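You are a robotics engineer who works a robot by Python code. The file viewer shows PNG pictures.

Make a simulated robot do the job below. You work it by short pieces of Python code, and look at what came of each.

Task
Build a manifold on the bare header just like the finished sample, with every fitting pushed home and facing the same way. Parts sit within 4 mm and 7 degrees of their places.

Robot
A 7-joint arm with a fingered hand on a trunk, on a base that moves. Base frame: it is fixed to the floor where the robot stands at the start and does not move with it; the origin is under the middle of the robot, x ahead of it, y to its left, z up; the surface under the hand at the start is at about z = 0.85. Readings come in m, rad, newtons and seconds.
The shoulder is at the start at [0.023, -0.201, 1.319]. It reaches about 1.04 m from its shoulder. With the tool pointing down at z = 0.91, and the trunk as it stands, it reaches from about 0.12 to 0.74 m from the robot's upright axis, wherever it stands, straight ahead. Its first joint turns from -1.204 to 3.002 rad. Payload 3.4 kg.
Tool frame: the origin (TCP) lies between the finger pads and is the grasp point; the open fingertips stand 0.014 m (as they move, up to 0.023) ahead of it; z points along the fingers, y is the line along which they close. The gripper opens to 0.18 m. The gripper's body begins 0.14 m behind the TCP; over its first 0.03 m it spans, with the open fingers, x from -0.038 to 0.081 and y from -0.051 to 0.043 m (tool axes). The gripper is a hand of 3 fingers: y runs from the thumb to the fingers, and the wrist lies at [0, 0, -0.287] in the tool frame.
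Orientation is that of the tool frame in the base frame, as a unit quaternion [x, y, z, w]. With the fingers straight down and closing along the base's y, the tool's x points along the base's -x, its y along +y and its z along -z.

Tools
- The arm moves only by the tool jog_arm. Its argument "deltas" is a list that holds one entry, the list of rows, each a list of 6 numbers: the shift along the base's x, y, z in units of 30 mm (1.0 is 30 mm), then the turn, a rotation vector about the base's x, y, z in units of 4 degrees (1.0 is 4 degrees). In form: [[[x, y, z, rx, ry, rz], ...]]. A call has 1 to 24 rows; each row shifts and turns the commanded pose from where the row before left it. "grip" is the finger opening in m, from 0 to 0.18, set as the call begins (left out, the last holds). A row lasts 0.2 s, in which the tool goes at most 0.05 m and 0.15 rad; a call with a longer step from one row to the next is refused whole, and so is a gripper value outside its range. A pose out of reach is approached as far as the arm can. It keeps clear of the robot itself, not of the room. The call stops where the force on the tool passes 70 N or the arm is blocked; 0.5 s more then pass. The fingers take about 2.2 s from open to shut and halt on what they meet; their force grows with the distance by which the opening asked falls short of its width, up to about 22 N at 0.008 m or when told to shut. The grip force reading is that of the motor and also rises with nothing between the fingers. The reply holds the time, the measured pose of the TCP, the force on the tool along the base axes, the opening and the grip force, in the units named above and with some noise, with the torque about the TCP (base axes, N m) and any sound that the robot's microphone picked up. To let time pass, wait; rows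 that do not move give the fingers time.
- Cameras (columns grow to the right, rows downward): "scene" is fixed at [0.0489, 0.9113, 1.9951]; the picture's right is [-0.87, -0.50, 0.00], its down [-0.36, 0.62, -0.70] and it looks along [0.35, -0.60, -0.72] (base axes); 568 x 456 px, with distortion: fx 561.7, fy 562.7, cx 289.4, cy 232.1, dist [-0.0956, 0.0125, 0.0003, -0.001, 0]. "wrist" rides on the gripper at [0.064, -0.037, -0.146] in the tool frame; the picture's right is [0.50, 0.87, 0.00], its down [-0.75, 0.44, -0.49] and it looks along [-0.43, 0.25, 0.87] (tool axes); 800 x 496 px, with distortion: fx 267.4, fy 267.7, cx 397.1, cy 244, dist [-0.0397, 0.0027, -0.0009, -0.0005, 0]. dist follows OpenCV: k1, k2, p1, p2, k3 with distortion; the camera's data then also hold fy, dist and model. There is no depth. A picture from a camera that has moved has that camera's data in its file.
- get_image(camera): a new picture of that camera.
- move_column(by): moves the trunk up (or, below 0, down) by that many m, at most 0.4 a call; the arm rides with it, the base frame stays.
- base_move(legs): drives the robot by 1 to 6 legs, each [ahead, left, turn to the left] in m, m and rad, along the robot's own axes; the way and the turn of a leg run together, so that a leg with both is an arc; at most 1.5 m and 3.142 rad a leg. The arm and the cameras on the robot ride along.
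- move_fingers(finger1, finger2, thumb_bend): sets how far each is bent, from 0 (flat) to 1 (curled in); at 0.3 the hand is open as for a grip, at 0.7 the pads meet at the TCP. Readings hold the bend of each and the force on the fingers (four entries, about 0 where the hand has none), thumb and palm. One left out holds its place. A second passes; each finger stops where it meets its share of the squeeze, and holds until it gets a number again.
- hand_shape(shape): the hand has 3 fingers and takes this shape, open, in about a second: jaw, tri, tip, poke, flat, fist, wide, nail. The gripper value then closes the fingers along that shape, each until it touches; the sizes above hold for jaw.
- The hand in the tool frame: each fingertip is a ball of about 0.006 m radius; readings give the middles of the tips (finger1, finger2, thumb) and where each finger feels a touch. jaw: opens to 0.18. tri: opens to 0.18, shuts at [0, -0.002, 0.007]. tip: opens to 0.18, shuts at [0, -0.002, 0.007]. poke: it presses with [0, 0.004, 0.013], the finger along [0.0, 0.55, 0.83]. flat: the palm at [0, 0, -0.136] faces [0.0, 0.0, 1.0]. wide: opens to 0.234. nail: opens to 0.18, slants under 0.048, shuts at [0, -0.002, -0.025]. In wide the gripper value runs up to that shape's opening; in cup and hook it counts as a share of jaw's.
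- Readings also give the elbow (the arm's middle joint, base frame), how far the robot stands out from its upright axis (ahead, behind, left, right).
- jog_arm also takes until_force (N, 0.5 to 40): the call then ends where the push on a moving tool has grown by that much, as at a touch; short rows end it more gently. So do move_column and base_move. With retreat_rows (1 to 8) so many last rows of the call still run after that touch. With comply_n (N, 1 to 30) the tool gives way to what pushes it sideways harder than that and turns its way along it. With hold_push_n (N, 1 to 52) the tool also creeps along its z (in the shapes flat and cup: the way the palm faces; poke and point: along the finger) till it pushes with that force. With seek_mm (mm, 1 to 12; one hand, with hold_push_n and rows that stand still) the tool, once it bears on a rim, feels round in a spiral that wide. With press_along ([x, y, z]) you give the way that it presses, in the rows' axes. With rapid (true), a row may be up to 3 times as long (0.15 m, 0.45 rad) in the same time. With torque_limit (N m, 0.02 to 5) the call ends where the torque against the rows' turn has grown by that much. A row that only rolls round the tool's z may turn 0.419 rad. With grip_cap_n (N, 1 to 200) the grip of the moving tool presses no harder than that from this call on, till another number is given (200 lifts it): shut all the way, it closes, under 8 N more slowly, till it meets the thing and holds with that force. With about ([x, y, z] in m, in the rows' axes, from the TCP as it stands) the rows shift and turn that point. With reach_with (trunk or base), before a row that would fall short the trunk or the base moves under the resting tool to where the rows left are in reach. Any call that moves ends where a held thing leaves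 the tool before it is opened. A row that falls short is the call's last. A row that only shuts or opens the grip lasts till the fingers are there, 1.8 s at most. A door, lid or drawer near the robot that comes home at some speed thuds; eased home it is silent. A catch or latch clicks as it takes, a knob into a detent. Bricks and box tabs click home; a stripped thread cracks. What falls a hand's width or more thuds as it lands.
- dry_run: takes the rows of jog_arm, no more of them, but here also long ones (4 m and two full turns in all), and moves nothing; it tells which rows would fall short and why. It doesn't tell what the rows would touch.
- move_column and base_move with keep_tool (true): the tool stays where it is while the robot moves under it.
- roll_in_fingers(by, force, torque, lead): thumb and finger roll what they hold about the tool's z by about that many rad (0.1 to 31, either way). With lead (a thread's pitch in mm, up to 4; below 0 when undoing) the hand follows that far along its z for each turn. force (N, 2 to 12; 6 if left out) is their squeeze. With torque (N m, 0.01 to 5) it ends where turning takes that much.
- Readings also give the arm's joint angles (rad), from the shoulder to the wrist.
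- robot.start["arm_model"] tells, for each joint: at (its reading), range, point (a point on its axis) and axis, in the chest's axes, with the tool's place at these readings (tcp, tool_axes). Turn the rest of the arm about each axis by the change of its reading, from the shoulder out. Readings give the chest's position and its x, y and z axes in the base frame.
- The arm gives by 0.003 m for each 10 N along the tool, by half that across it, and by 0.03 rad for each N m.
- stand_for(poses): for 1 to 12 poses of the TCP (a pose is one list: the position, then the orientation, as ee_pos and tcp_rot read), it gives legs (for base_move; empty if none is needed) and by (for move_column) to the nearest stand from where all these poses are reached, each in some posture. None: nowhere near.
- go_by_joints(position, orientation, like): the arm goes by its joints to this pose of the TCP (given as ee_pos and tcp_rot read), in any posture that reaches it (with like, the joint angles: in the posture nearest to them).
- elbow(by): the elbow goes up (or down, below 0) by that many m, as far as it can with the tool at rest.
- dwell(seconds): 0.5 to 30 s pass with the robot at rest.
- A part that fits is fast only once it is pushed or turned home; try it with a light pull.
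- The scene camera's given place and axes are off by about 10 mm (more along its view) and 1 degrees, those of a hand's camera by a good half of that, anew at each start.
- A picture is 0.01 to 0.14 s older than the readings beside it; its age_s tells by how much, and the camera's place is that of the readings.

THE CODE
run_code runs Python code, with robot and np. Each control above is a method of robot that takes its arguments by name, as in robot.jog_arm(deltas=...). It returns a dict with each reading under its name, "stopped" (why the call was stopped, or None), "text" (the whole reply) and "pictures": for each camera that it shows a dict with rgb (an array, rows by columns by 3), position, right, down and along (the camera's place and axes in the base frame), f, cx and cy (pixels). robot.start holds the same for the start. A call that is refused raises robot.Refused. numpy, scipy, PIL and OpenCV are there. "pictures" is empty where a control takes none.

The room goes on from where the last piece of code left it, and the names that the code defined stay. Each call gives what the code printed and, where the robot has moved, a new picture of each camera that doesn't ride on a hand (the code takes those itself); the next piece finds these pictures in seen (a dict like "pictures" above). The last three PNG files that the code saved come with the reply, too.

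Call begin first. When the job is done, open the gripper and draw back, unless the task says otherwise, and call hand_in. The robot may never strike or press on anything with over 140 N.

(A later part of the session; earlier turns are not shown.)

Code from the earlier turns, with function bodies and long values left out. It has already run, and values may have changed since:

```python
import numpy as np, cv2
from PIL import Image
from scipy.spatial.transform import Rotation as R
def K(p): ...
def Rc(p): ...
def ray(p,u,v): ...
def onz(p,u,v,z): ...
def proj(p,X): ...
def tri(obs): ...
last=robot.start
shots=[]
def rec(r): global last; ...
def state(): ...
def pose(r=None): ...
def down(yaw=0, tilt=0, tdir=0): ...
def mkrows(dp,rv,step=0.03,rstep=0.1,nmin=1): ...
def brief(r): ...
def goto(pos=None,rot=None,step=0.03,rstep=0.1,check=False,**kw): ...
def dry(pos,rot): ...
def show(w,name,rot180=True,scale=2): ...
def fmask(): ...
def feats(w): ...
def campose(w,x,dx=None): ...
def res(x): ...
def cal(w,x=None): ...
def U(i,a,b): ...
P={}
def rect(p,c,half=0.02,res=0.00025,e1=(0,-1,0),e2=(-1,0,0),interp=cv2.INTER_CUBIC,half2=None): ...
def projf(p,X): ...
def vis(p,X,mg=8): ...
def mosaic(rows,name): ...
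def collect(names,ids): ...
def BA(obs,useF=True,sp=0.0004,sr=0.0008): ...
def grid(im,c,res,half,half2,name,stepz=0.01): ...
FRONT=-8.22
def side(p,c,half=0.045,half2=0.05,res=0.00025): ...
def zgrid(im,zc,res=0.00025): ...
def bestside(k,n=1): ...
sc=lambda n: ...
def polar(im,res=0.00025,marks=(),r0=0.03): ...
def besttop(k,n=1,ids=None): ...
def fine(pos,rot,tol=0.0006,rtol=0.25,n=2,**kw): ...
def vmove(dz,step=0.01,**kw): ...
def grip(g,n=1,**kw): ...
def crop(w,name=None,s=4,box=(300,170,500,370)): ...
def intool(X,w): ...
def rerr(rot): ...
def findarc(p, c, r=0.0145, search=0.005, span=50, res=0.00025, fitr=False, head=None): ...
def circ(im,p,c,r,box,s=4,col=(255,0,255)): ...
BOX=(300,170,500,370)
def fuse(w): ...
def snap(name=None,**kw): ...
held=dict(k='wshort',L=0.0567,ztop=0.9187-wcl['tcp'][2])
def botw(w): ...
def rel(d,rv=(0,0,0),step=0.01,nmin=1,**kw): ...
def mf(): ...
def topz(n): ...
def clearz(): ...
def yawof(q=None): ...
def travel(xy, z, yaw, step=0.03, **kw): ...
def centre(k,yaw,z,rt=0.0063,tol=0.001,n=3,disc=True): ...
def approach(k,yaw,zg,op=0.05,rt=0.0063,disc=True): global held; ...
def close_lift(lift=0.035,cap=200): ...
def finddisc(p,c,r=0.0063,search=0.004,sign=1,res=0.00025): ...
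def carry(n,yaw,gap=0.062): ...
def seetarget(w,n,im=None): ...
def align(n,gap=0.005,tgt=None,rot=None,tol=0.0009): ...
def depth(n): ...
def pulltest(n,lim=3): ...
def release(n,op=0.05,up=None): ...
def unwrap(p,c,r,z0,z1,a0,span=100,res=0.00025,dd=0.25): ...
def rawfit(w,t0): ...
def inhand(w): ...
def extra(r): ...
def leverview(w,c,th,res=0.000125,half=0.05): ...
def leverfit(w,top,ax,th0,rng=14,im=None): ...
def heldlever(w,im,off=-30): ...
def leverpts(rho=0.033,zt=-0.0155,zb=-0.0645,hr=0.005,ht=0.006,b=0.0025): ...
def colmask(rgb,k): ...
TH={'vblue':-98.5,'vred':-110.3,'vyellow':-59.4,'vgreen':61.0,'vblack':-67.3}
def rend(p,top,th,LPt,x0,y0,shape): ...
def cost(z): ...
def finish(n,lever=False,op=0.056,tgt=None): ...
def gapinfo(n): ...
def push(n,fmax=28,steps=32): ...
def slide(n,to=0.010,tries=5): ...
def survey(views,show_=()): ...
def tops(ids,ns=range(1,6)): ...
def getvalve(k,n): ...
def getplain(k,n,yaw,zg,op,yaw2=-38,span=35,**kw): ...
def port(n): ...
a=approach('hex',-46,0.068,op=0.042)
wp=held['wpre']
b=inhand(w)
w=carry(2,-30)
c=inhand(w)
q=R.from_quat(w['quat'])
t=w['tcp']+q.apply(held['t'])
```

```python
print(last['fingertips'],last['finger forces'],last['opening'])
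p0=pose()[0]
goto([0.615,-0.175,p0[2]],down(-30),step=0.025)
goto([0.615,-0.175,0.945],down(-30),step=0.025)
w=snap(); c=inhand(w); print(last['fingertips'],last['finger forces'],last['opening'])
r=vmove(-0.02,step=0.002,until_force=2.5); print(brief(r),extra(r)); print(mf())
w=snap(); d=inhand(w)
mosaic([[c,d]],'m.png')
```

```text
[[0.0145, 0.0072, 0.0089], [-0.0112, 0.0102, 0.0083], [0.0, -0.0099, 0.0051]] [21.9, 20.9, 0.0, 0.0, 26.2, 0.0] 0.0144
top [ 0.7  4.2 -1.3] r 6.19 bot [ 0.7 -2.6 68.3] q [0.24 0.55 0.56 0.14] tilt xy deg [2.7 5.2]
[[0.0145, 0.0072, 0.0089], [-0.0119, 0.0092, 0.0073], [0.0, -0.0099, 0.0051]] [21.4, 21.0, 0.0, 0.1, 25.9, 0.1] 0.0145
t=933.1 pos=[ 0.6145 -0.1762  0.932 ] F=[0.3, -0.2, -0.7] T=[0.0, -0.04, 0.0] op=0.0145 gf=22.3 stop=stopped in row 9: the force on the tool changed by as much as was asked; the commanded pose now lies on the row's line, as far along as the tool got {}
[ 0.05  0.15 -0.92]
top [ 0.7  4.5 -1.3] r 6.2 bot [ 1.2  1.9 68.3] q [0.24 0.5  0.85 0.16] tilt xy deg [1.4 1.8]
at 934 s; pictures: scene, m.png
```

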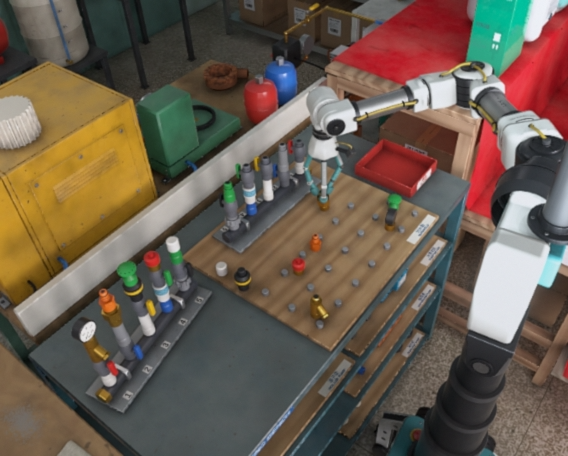

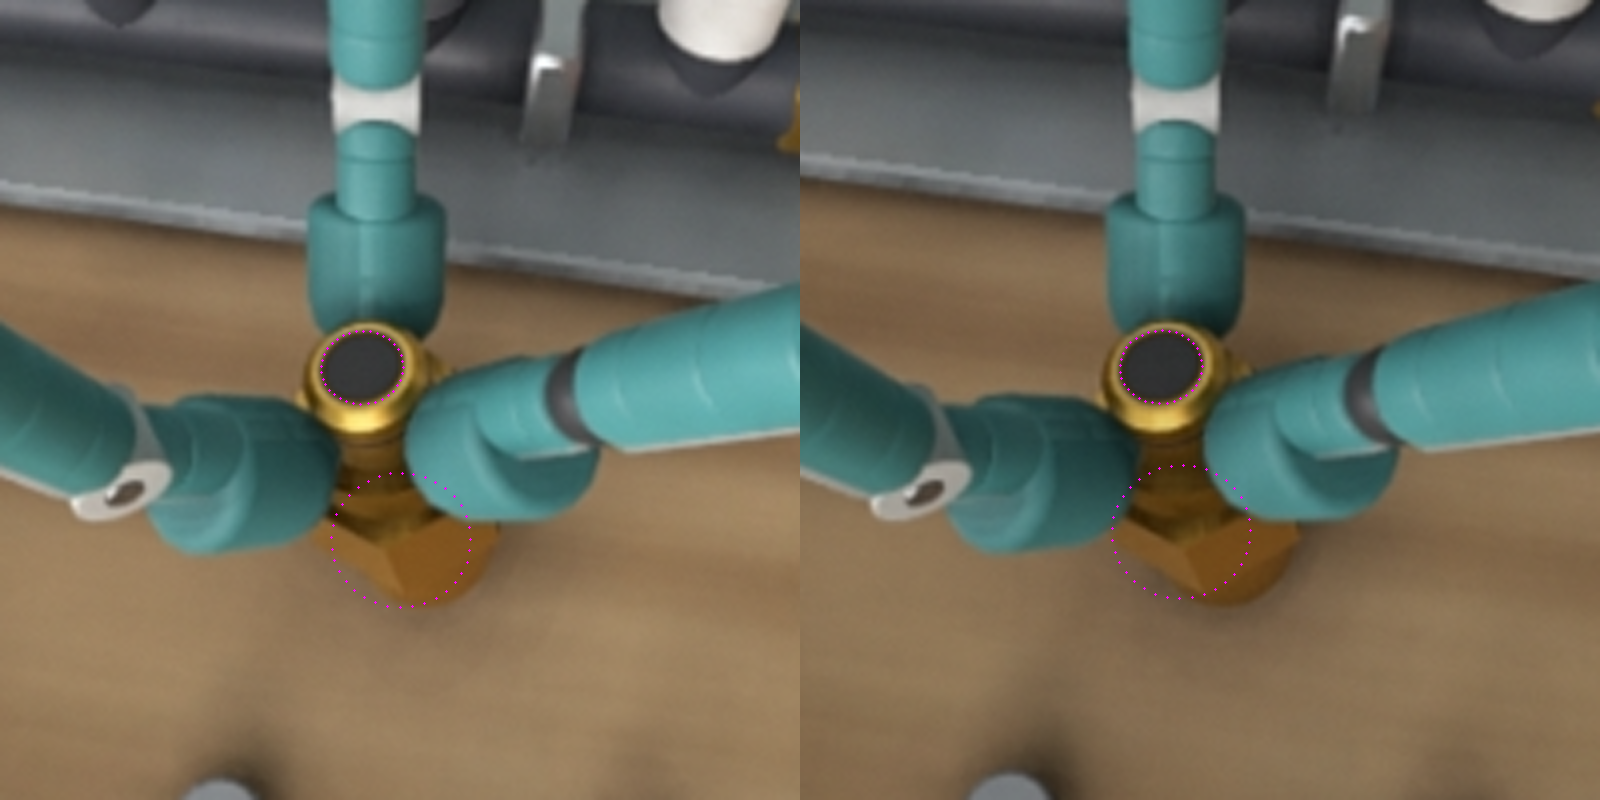

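```python
rel([0,0,0.001])
rv=np.radians([8,-3.5,0])
r=rec(robot.jog_arm(deltas=[mkrows(np.zeros(3),rv,rstep=0.025)],about=[-0.003,-0.007,-0.068])); print(brief(r))
w=snap(); c=crop(w)
r=vmove(-0.008,step=0.001,until_force=2.5); print(brief(r),extra(r)); print(mf())
w=snap(); d=crop(w)
t=finddisc(cal(w),np.r_[w['tcp'][:2],0.9316],search=0.006); print(t)
circ(d,cal(w),t[0],0.0063,BOX); circ(d,cal(w),t[0]-[0,0,0.0697],0.0145,BOX)
mosaic([[c,d]],'m.png')
```

```text
t=936.8 pos=[ 0.6119 -0.1836  0.9332] F=[-0.4, -0.4, -1.3] T=[0.0, 0.0, -0.02] op=0.0145 gf=22.3 stop=None
t=939.1 pos=[ 0.6105 -0.1844  0.9306] F=[-0.1, 0.1, -0.2] T=[0.06, 0.03, -0.02] op=0.0143 gf=22.4 stop=stopped in row 7: the force on the tool changed by as much as was asked; the commanded pose now lies on the row's line, as far along as the tool got {}
[ 0.4   0.12 -1.18]
(array([ 0.6125, -0.1794,  0.9316]), np.float64(0.006396982997949816), np.float64(0.00010441837832537141), np.float64(1.0), np.float64(0.4103534130408901))
at 940 s; pictures: scene, m.png
```

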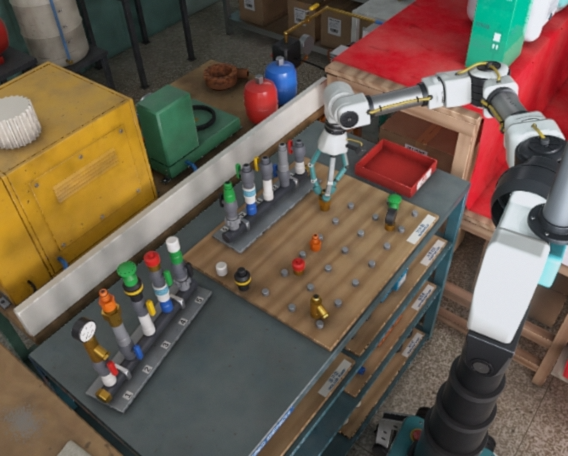

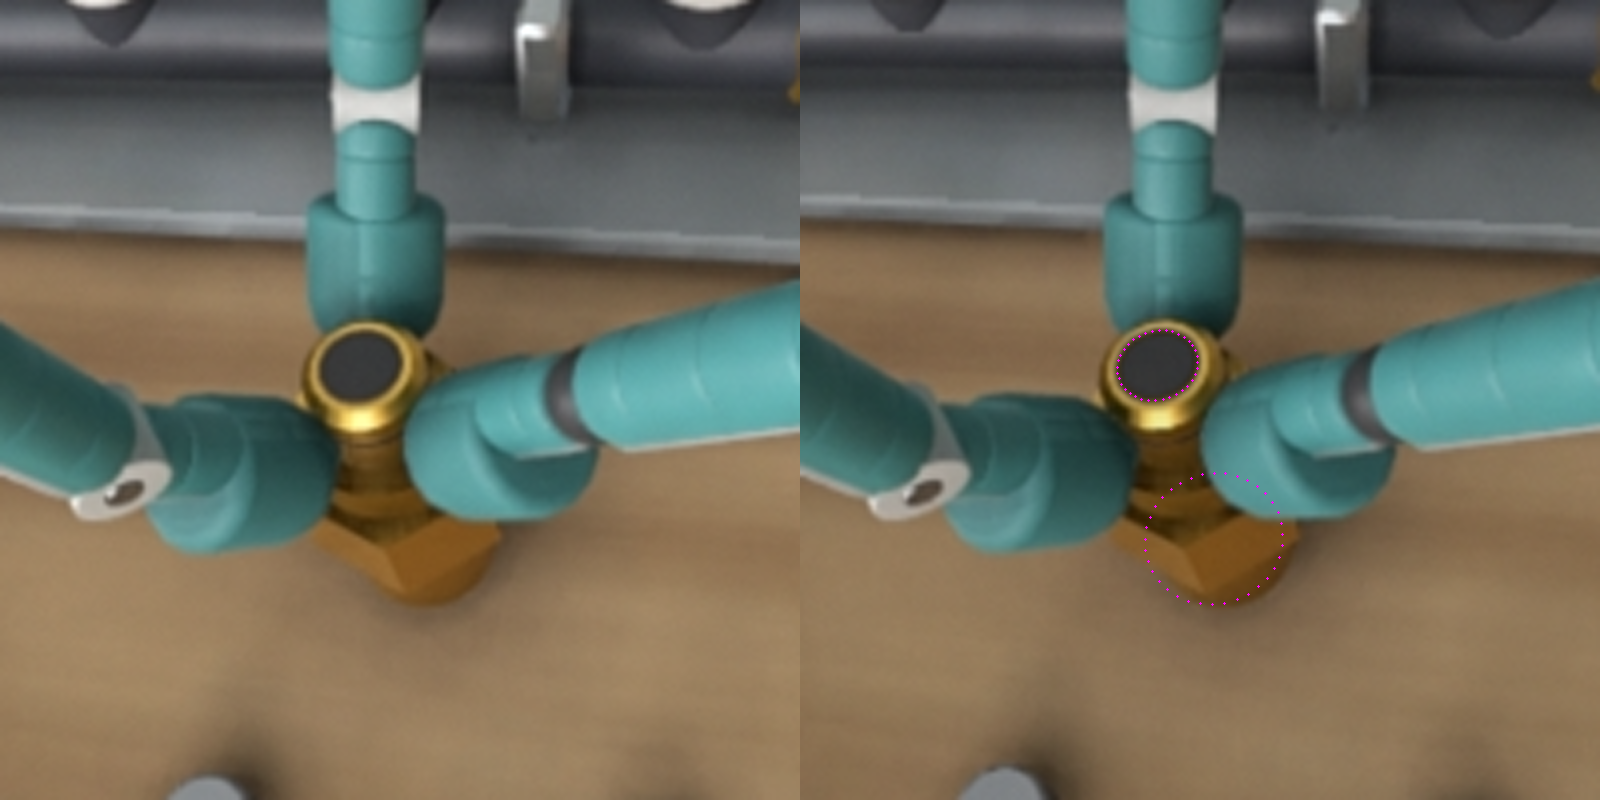

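```python
for i in range(4):
    rel([0,0,-0.0008]); f=mf(); print(f)
    if f[2]>0.8: break
r=grip(0.03,n=3); print(brief(r),extra(r))
r=grip(0.052,n=3); print(brief(r),extra(r))
r=vmove(0.035,step=0.005)
w=snap(); a=crop(w)
goto(pose()[0],down(-30),rstep=0.04)
w=snap()
t=finddisc(cal(w),np.r_[0.6125,-0.181,0.9316],search=0.006); print(t)
P['hex']=t[0].copy()
mosaic([[crop(w),polar(rect(cal(w),t[0]-[0,0,0.0237],0.04,res=0.0001),marks=[FRONT+60*i for i in range(6)])]],'m.png')
```

```text
[-0.41  0.02  0.5 ]
[-0.89 -0.66  2.34]
t=944.3 pos=[ 0.6104 -0.1841  0.9309] F=[0.2, -0.2, 0.5] T=[0.0, -0.01, 0.06] op=0.0305 gf=0.1 stop=None {}
t=945.5 pos=[ 0.6104 -0.1841  0.9309] F=[0.3, -0.6, -0.3] T=[0.02, 0.0, 0.0] op=0.0528 gf=0.1 stop=None {}
(array([ 0.6132, -0.1816,  0.9316]), np.float64(0.0064043548479323035), np.float64(7.802493283253921e-05), np.float64(1.0), np.float64(0.38397193366458016))
at 951 s; pictures: scene, m.png
```

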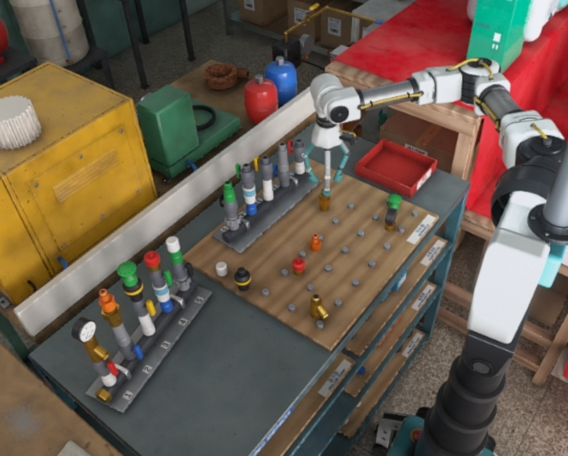

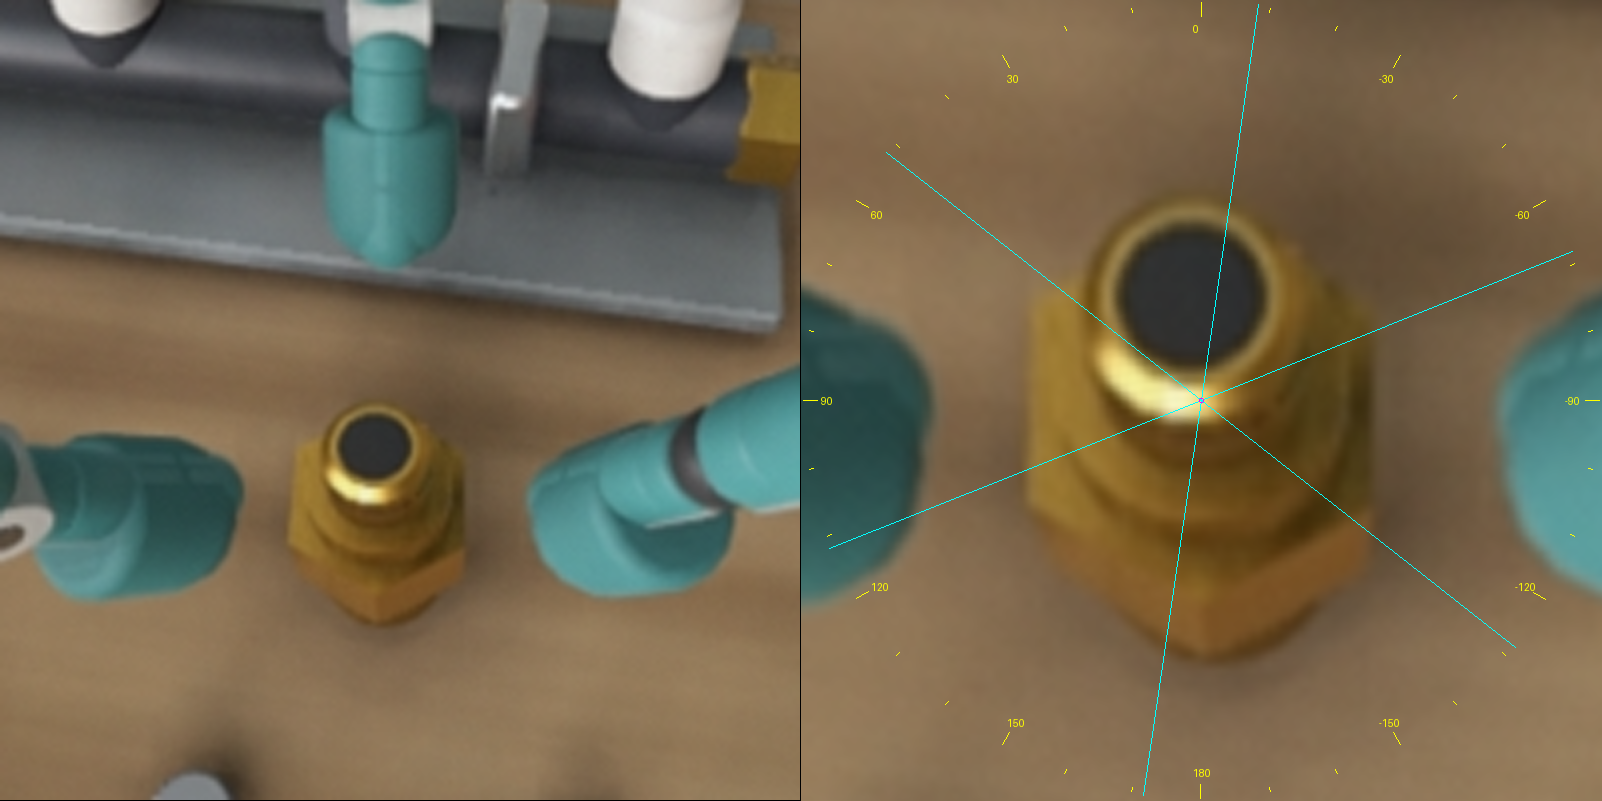

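```python
TH['strainer']=163.7
vmove(clearz()+0.045-pose()[0][2],step=0.015)
travel([0.5,0.1],pose()[0][2],-100)
print(dry([0.452,0.169,1.0],down(-166.3)))
a=approach('strainer',-166.3,0.048,op=0.05)
wp=held['wpre']; t=finddisc(cal(wp),P['strainer'])[0]
print(last['joint angles'])
def branchpts():
    out=[]
    for s_,rr in [(0.022,0.0085),(0.040,0.0085),(0.040,0.0115),(0.045,0.0115)]:
        for a_ in np.linspace(0,2*np.pi,16,endpoint=False):
            ax=np.array([0.707,0,-0.707]); u=np.array([0.707,0,0.707]); v=np.array([0,1,0])
            out.append(np.array([0,0,-0.018])+ax*s_+rr*(u*np.cos(a_)+v*np.sin(a_)))
    return np.array(out)
mosaic([[a,polar(rect(cal(wp),t-[0,0,0.045],0.05,res=0.000125),marks=[163.7])]],'m.png')
```

```text
every row is in reach
fingertips at the last pose, as now bent (base frame): [[0.483, 0.16, 0.993], [0.429, 0.147, 0.993], [0.444, 0.2, 0.993]]
 centre err [-1.7  0.1 -0.4] [ 0.2 -0.   0.3]
 centre err [ 0.2 -0.5 -0.3] [ 0.2 -0.1  0.3]
 centre err [ -0.5  -1.3 -23.6] [-0.  -0.8 -0.3]
 centre err [ -1.2  -2.3 -17.5] [ 0.2 -1.3 -0.3]
 centre err [ -2.6  -1.9 -12.9] [ 0.2 -1.3 -0.4]
[2.234, -0.068, -2.564, 2.194, 1.848, -0.424, 3.023]
at 969 s; pictures: scene, m.png
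```

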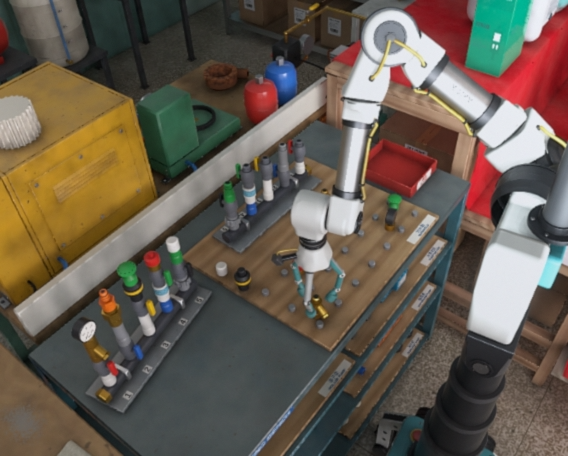

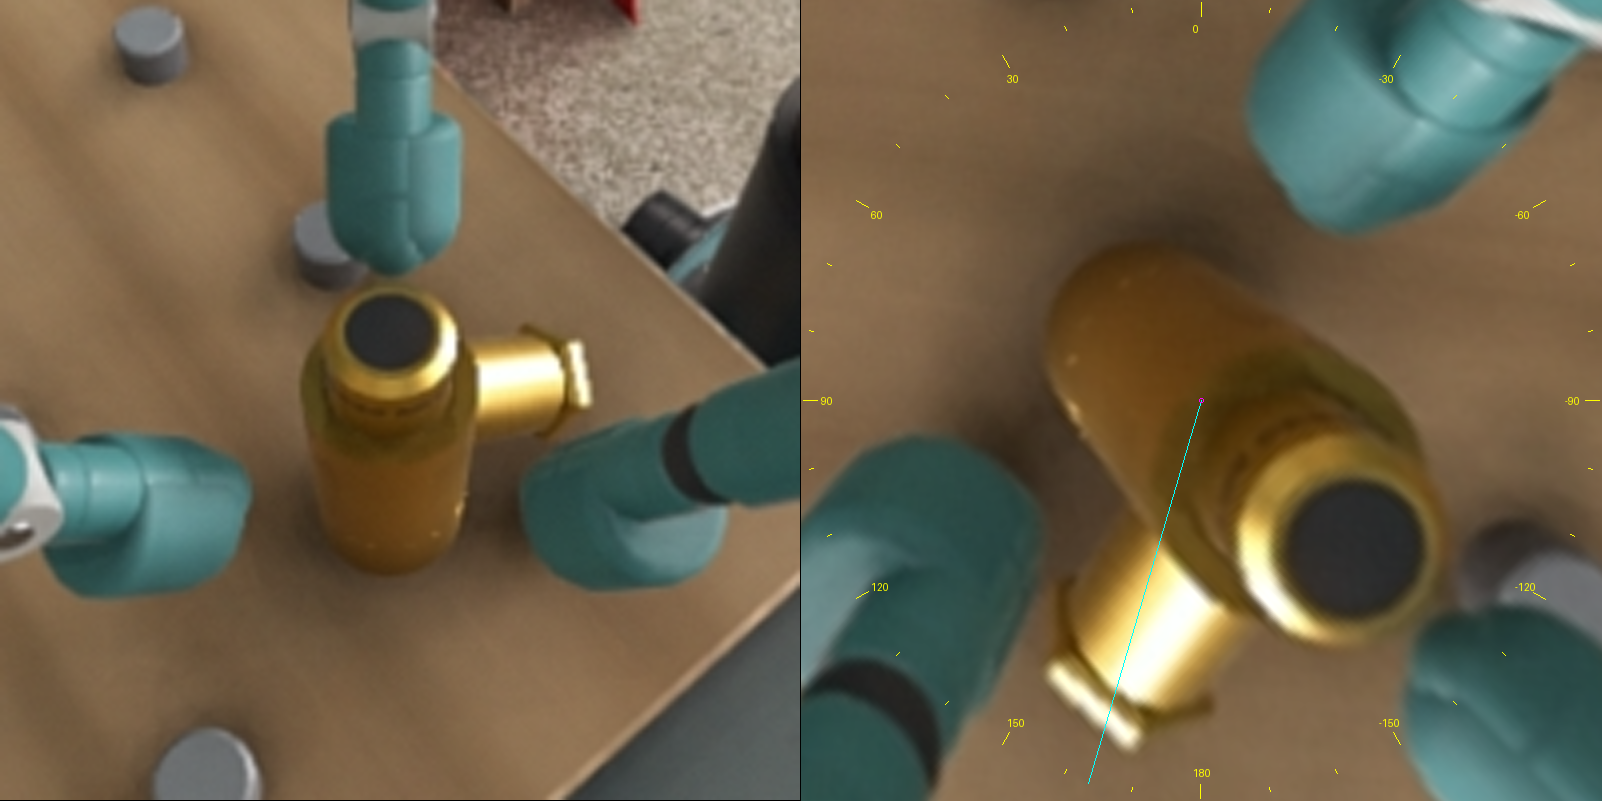

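```python
print(brief(last))
r=vmove(0.05,step=0.005); print(r['text'])
r=vmove(0.05,step=0.01); print(brief(r),r['joint angles'])
```

```text
t=968.8 pos=[0.453  0.1701 0.9233] F=[0.1, 0.5, -1.0] T=[0.01, -0.01, 0.03] op=0.0498 gf=0.1 stop=None
t: 971.3
ee_pos: [0.4541, 0.171, 0.9718]
tcp_rot: [0.993, 0.122, -0.011, 0.001]
wrist_force: [-0.7, -0.2, -0.5]
ft_torque: [-0.04, 0.02, -0.04]
opening: 0.0498
gripper_force: 0.2
shape: jaw
bend: [0.59, 0.59, 0.59]
finger forces: [0.0, 0.0, 0.0, 0.1, 0.0, 0.0]
fingertips: [[0.027, 0.0163, 0.0068], [-0.027, 0.015, 0.0075], [0.0003, -0.031, 0.0069]]
joint angles: [2.302, 0.033, -2.457, 2.22, 1.967, -0.555, 2.925]
elbow: [0.374, -0.0273, 1.5576]
joints allow a turn about the tool's z of: [0.524, -5.934]
trunk travel left (down, up): [-0.428, 0.114]
robot x, y, heading: [0.0419, 0.1712, 0.001]
stands out: [0.487, 0.283, 0.25, 0.279]
chest position: [0.0518, 0.1659, 1.3221]
chest axes: [[0.9999, -0.0031, -0.0106], [0.0031, 1.0, 0.0021], [0.0105, -0.0021, 0.9999]]
t=972.8 pos=[0.4538 0.1694 1.0228] F=[-0.2, 0.6, 0.0] T=[0.0, 0.0, -0.03] op=0.0498 gf=0.0 stop=None [2.363, 0.12, -2.354, 2.224, 2.08, -0.691, 2.841]
at 973 s; pictures: scene
```

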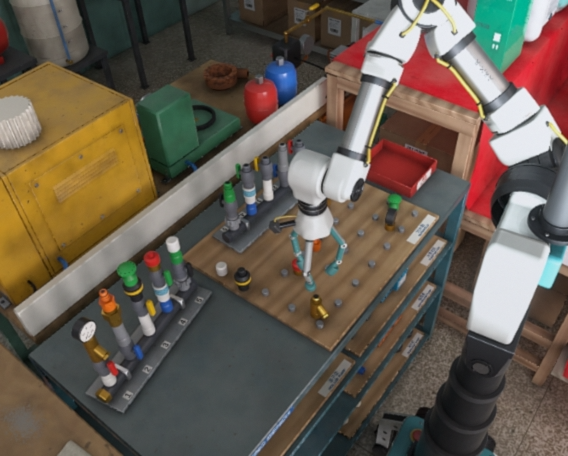

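```python
travel([0.452,0.169],1.05,-30); print(last['joint angles'],last['elbow'])
r=rec(robot.elbow(by=-0.2)); print(brief(r),r['joint angles'],r['elbow'])
travel([0.452,0.169],1.05,73.7); print(last['joint angles'],last['elbow'])
print(dry([0.452,0.169,0.905],down(73.7)))
```

```text
[2.166, 0.363, -2.087, 2.258, 1.866, -1.028, 0.618] [0.3833, -0.1441, 1.5114]
t=980.6 pos=[0.4529 0.1707 1.0506] F=[0.3, 0.0, 0.0] T=[0.02, -0.02, -0.01] op=0.0498 gf=0.1 stop=None [1.602, 0.51, -1.517, 2.265, 1.627, -1.607, 0.709] [0.4168, -0.1921, 1.3257]
[1.569, 0.515, -1.484, 2.269, 1.618, -1.634, -1.107] [0.4165, -0.194, 1.3162]
every row is in reach
fingertips at the last pose, as now bent (base frame): [[0.429, 0.148, 0.897], [0.445, 0.2, 0.897], [0.481, 0.161, 0.898]]
at 985 s; pictures: scene
```

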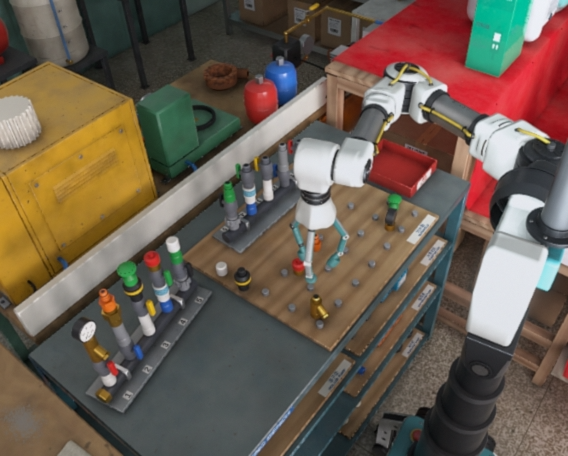

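```python
a=approach('strainer',73.7,0.048,op=0.05)
assert abs(pose()[0][2]-0.91)<0.003
wp=held['wpre']; t=finddisc(cal(wp),P['strainer'])[0]
def axview(w,top,ax,dz,marks,half=0.05,res=0.000125):
    Rt=R.align_vectors([ax],[[0,0,1]])[0]
    return polar(rect(cal(w),top-ax*dz,half,res,Rt.apply([0,-1,0]),Rt.apply([-1,0,0])),marks=marks)
A_=axview(wp,t,np.array([0,0,1.]),0.045,[163.7])
w=close_lift(); held['span']=40
b=inhand(w); q=R.from_quat(w['quat'])
print(yawof(R.from_quat(wp['quat'])),yawof(q))
B_=axview(w,w['tcp']+q.apply(held['t']),held['ax'],0.045,[163.7])
mosaic([[held['impre'],b],[A_,B_]],'m.png')
```

```text
centre err [-0.3  1.7  1. ] [0.3 0.2 0. ]
 centre err [-1.  -0.2  0.5] [0.3 0.2 0. ]
 centre err [ 0.  -0.3  0.5] [0.3 0.2 0. ]
closed t=995.8 pos=[0.4518 0.1697 0.9098] F=[-0.4, 0.0, 0.0] T=[0.0, 0.01, 0.0] op=0.0247 gf=16.0 stop=None [13.9, 14.1, 0.0, 0.0, 15.3, 0.0] {}
lift t=998.0 pos=[0.4528 0.1693 0.9301] F=[0.3, -0.4, -0.7] T=[-0.01, -0.03, 0.0] op=0.0249 gf=22.2 stop=None {}
t=999.5 pos=[0.4523 0.1699 0.9457] F=[-1.1, 0.2, -1.2] T=[0.01, -0.01, -0.03] op=0.0248 gf=22.2 stop=None [21.5, 21.6, 0.1, 0.0, 19.7, 0.1] [0.06, -0.41, -1.57] {}
bias [ 0.2735 -0.4668  0.0028]
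top [  0.    4.3 -22. ] r 6.44 bot [-0.2  1.4 47.5] q [0.1  0.07 1.   0.36] tilt xy deg [-2.5  0.7]
73.69496205133188 73.70350483610132
at 999 s; pictures: scene, m.png
```

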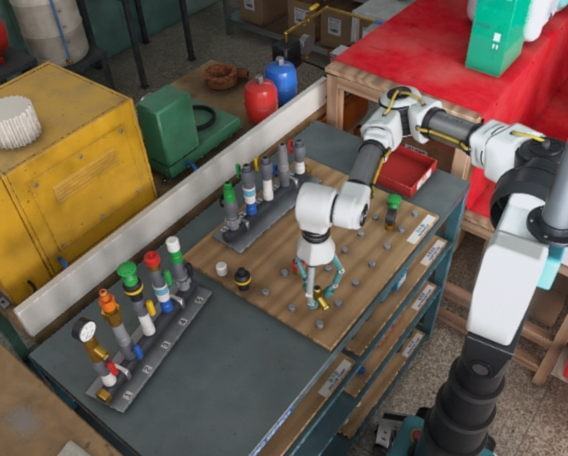

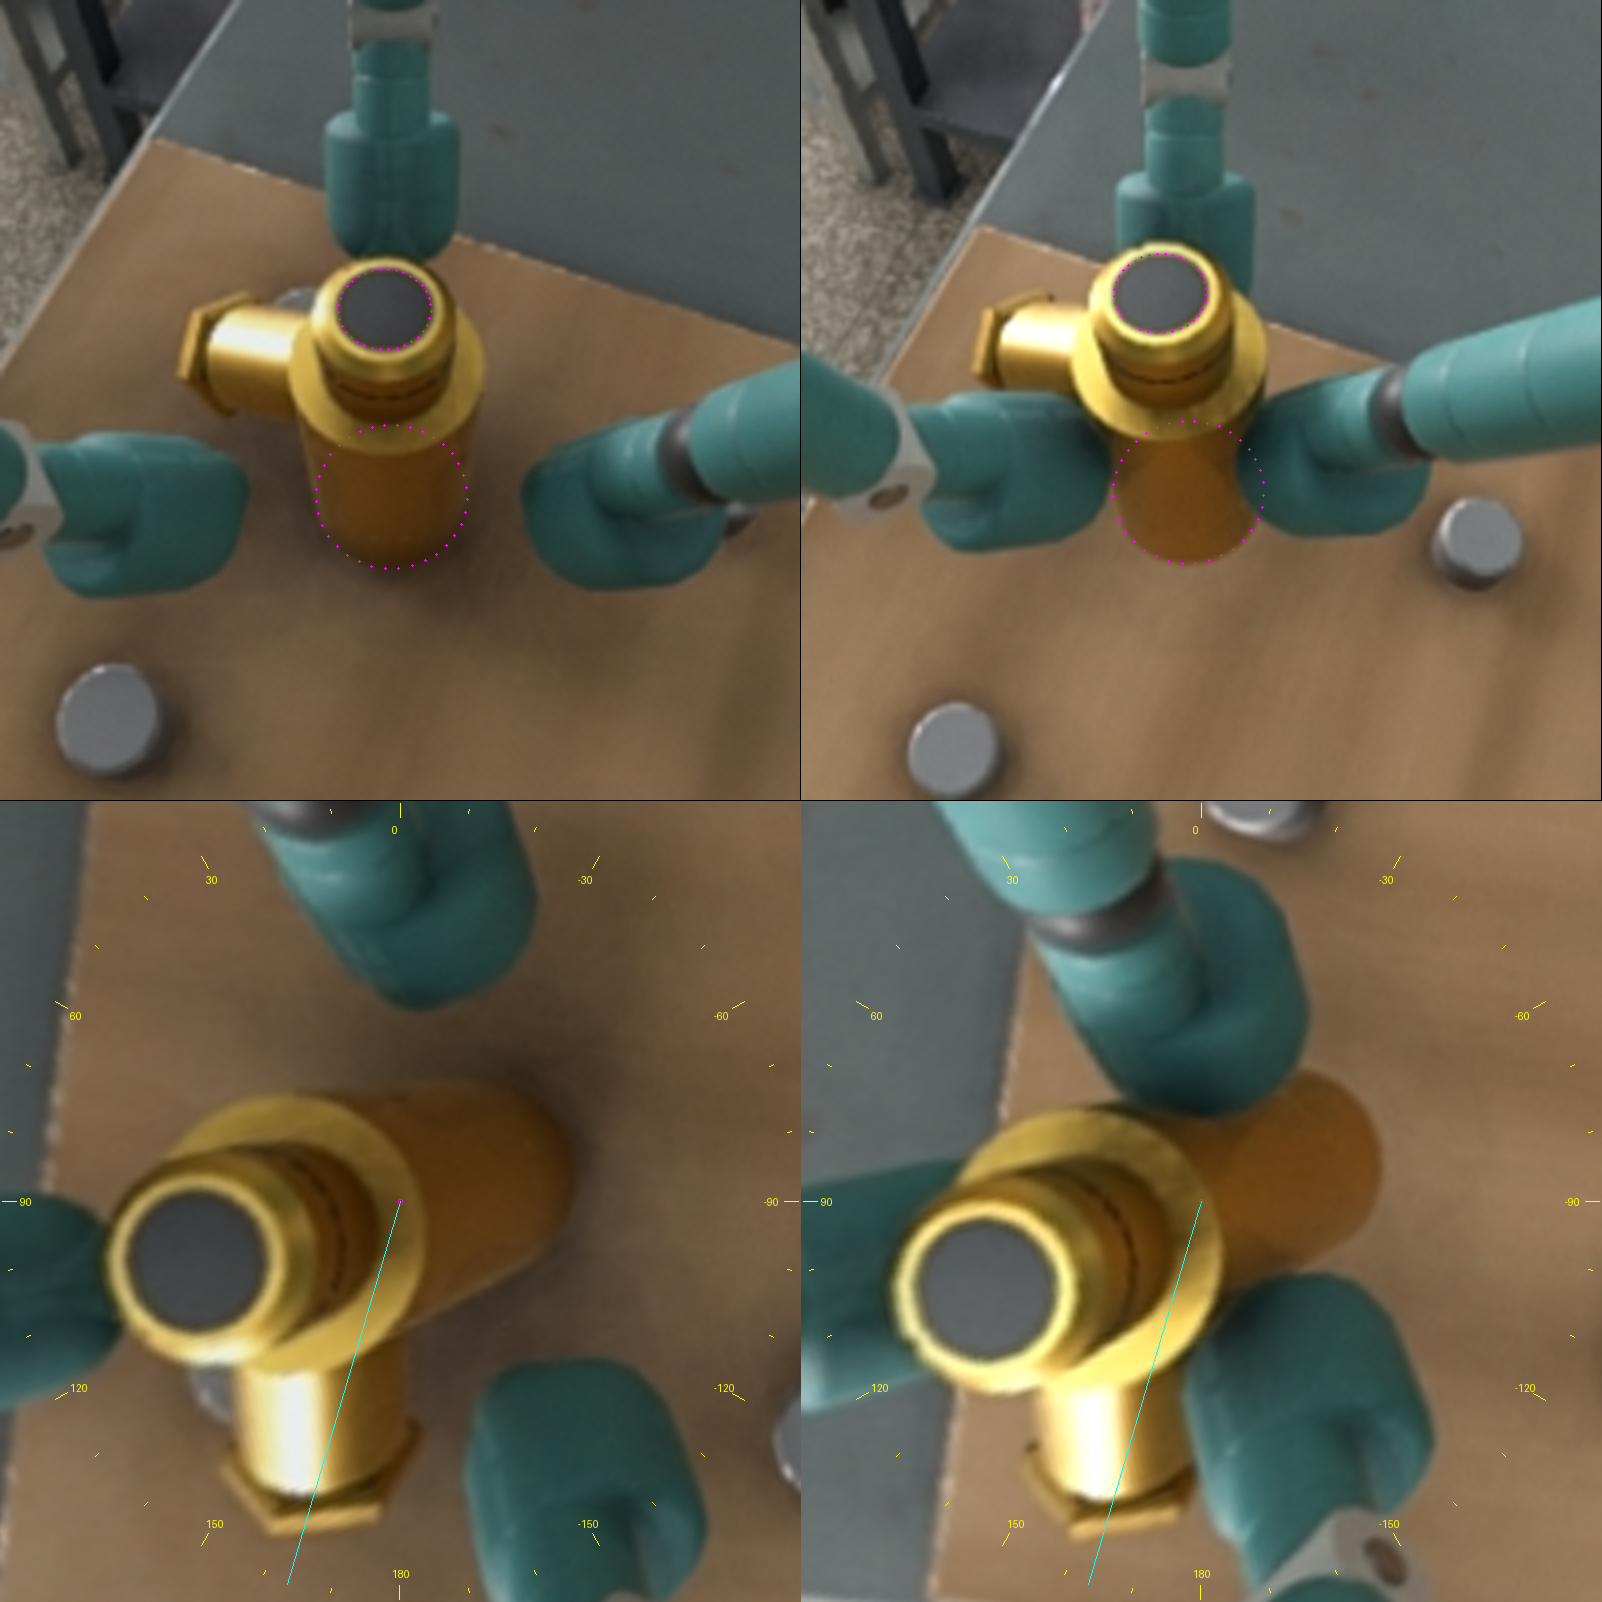

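```python
CORNER=np.array([0.039,0,-0.0332])
def markcorner(w,im,top,ax,th):
    Rt=R.align_vectors([ax],[[0,0,1]])[0]
    for d in(-5,0,5):
        u,v=projf(cal(w),top+(Rt*R.from_euler('z',th+d,degrees=True)).apply(CORNER))[0]
        cv2.circle(im,(int((799-u-BOX[0]+0.5)*4),int((495-v-BOX[1]+0.5)*4)),3,(255,0,0) if d==0 else (0,0,255),-1)
markcorner(w,b,w['tcp']+q.apply(held['t']),held['ax'],164.4)
w=carry(1,-98.9); c=inhand(w); f=seetarget(w,1,c); q=R.from_quat(w['quat'])
markcorner(w,c,w['tcp']+q.apply(held['t']),held['ax'],FRONT)
print(yawof(q),last['joint angles'])
mosaic([[b,c]],'m.png')
```

```text
top [ -0.2   3.7 -22. ] r 6.61 bot [ 1.6  4.2 47.5] q [0.27 0.38 0.95 0.33] tilt xy deg [-0.5 -1.4]
target (array([-0.6,  0.2,  0. ]), array([0.0064, 0.0002, 0.7917, 0.2848]))
-98.58442521443088 [1.667, 0.747, -1.428, 1.103, 1.531, -1.778, 0.503]
at 1013 s; pictures: scene, m.png
```

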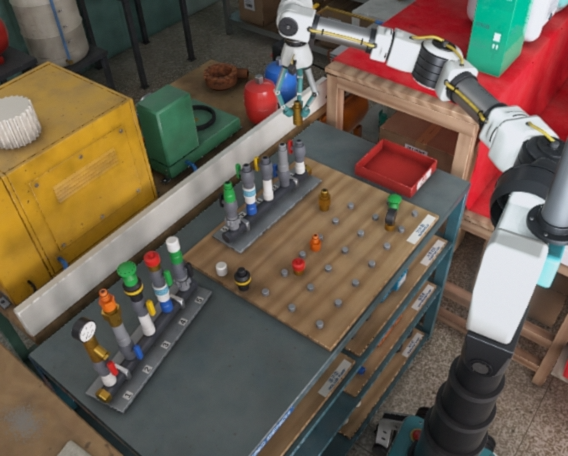

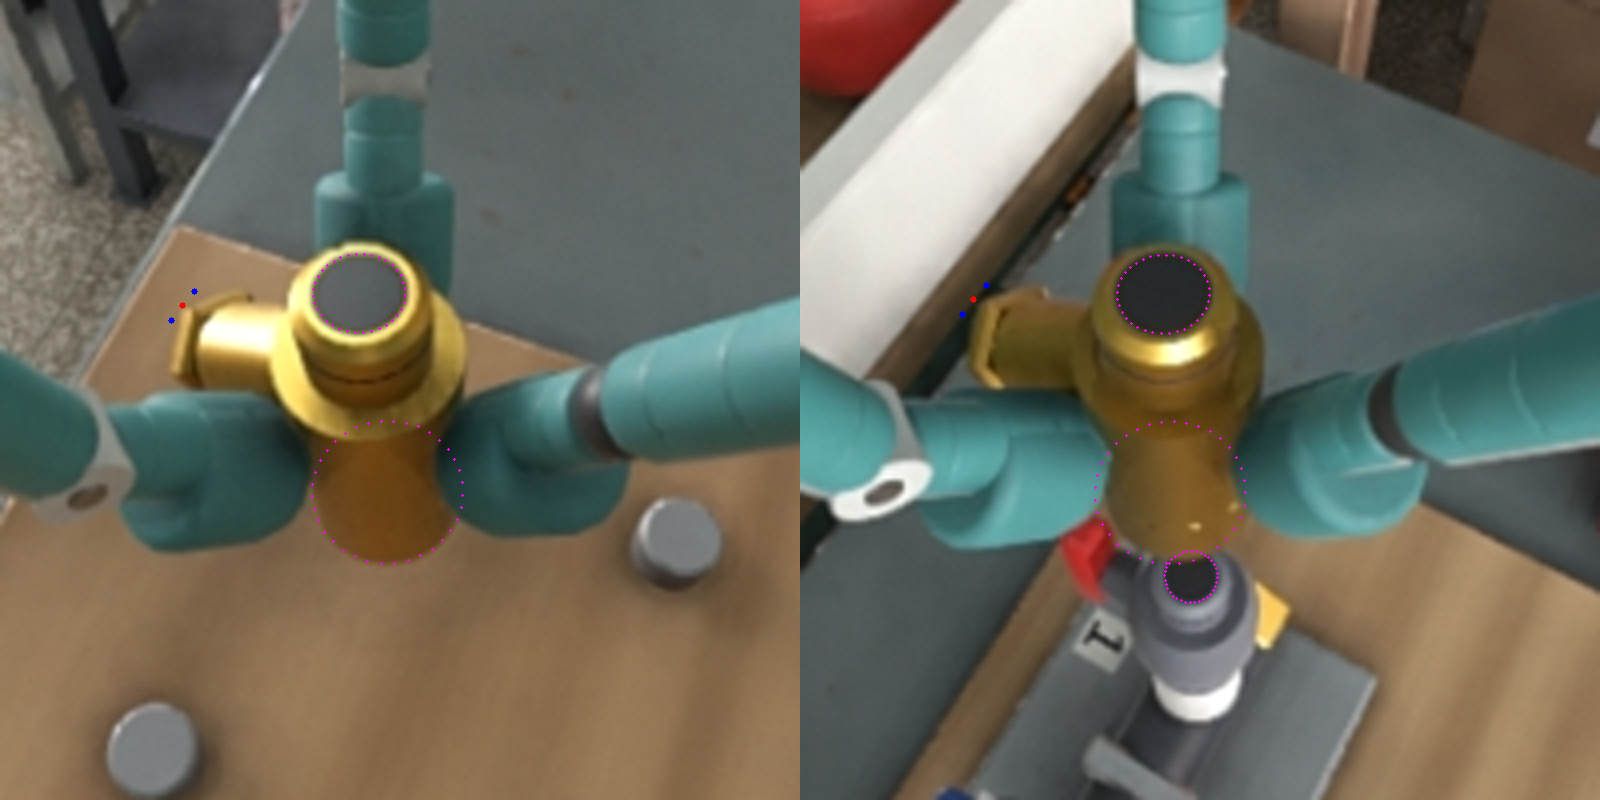

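```python
held['b']=np.array([0.001,0.0032,0.0475])
w=finish(1,op=0.05)
if w is not None:
    w2=shots[-2]; f2=finddisc(cal(w2),port(1)); c=crop(w2); markcorner(w2,c,f2[0],np.array([0,0,1.]),FRONT)
    f=finddisc(cal(w),port(1))
    mosaic([[c,axview(w,f[0],np.array([0,0,1.]),0.0332,[FRONT])]],'b.png')
```

```text
align err [-0.3 -1.2 -0.5]
 align err [-0.3 -1.2 -0.6]
 align err [0.4 0.8 0.1]
slide depth 10.1 F [ 0.72  0.54 -1.05] T [0.04, -0.03, 0.01] False {}
push 12.1:-0.5 12.2:-1.3 13.3:-0.8 15.7:-1.2 15.7:0.4 15.9:3.3 16.0:5.2{'heard': 'snap'} 16.2:8.2
pull True [ 0.04  1.21 -7.1 ] depth 16.2 -> 14.8
released t=1049.1 pos=[ 0.7316 -0.2526  1.1153] F=[-0.5, 0.2, 0.7] T=[0.04, -0.02, 0.01] op=0.0501 gf=0.1 stop=None {} {}
target (array([-0.1, -0.3,  0. ]), array([0.0065, 0.0002, 1.    , 0.361 ]))
at 1050 s; pictures: scene, m.png, b.png
```

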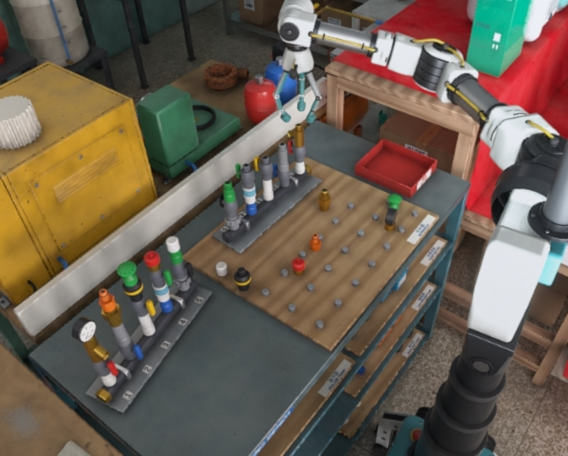

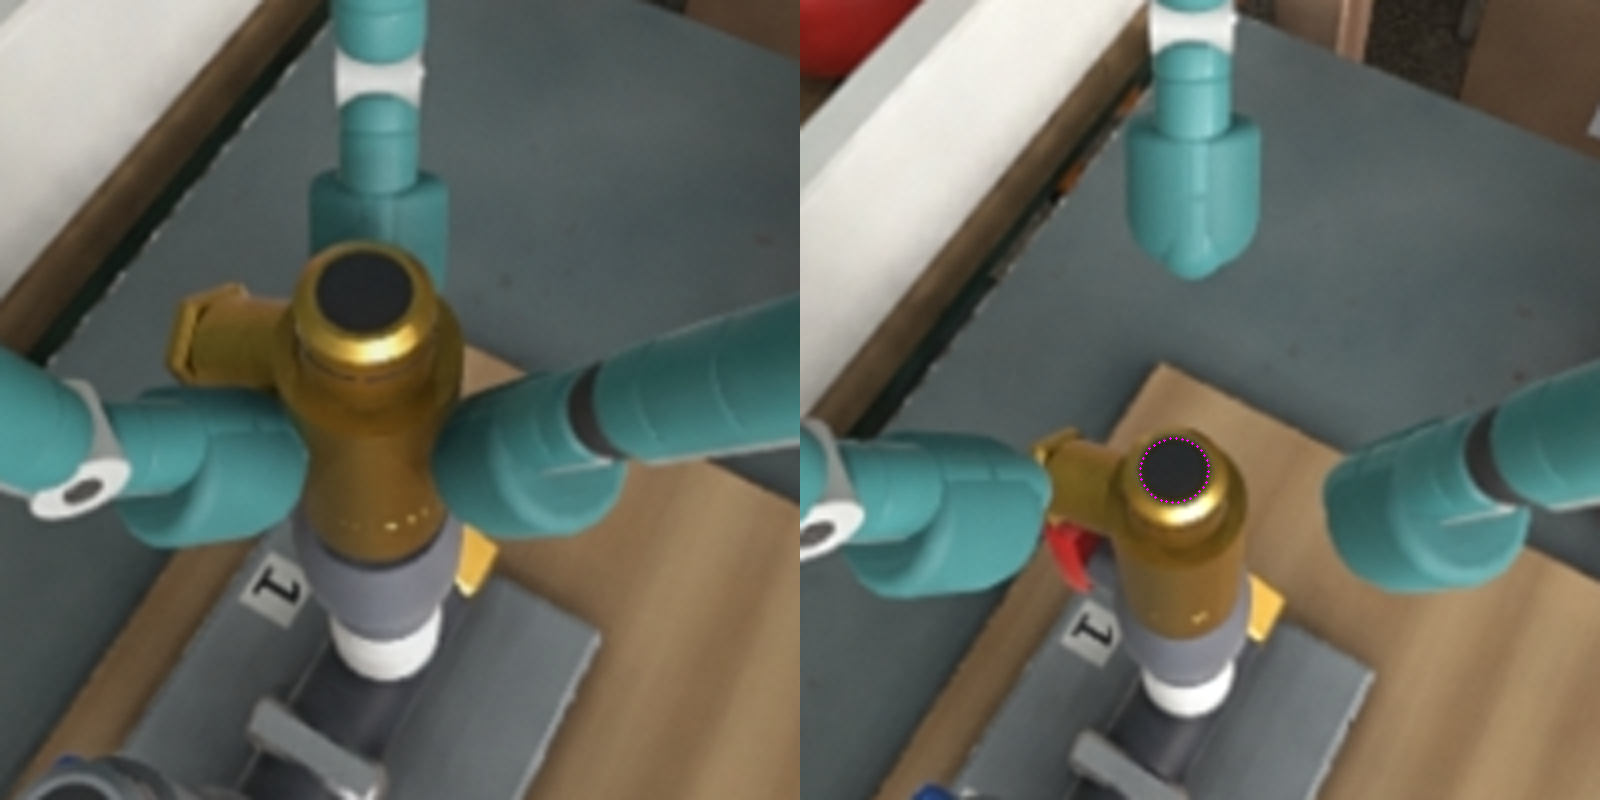

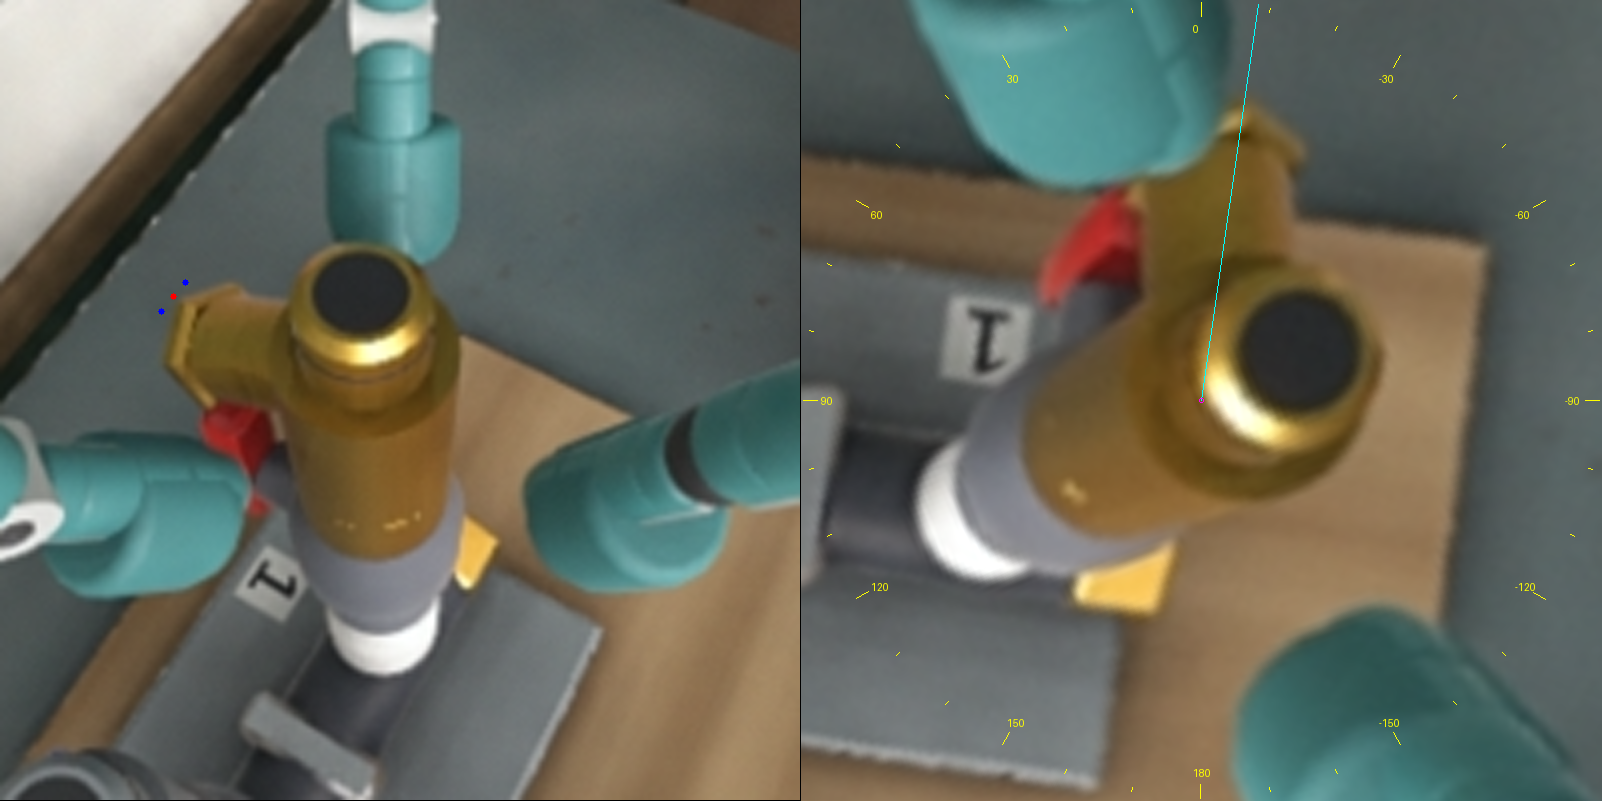

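```python
f=getplain('hex',2,-59.5,0.042,0.056,yaw2=-68.2,span=35)
w=shots[-1]; q=R.from_quat(w['quat'])
Image.fromarray(axview(w,w['tcp']+q.apply(held['t']),held['ax'],0.0237,[FRONT+60*i for i in range(6)],half=0.04,res=0.0001)).save('b.png')
```

```text
centre err [ 0.8 -2.2 -0.7] [-0.1  0.1 -0.3]
 centre err [-0.3  0.9  0.3] [-0.1  0.1 -0.2]
 centre err [0.1 0.6 1. ] [-0.1  0.  -0.3]
closed t=1062.2 pos=[ 0.613  -0.1828  0.9032] F=[-1.2, 0.2, -0.7] T=[0.0, 0.02, 0.04] op=0.0322 gf=15.5 stop=None [14.6, 13.4, 0.1, 0.0, 14.8, 0.1] {}
lift t=1064.0 pos=[ 0.613  -0.182   0.9229] F=[0.4, 0.1, -1.5] T=[-0.03, 0.0, 0.04] op=0.0322 gf=22.2 stop=None {}
t=1065.3 pos=[ 0.6123 -0.1835  0.938 ] F=[0.1, -0.1, -1.7] T=[-0.01, 0.0, -0.03] op=0.0322 gf=22.2 stop=None [20.7, 19.7, 0.1, 0.0, 21.3, 0.0] [0.05, -0.29, -1.61] {}
bias [0.0858 0.0575 0.0002]
top [  0.6   1.8 -28.5] r 6.63 bot [ 0.3  0.2 41. ] q [0.35 0.08 1.   0.31] tilt xy deg [1.  0.8]
top [  0.4   0.9 -28.5] r 6.63 bot [ 0.8  0.6 41. ] q [0.35 0.37 0.95 0.34] tilt xy deg [0.6 0. ]
target (array([-0.9, -0.5,  0. ]), array([0.0062, 0.0003, 0.8125, 0.3003]))
at 1071 s; pictures: scene, m.png, b.png
```

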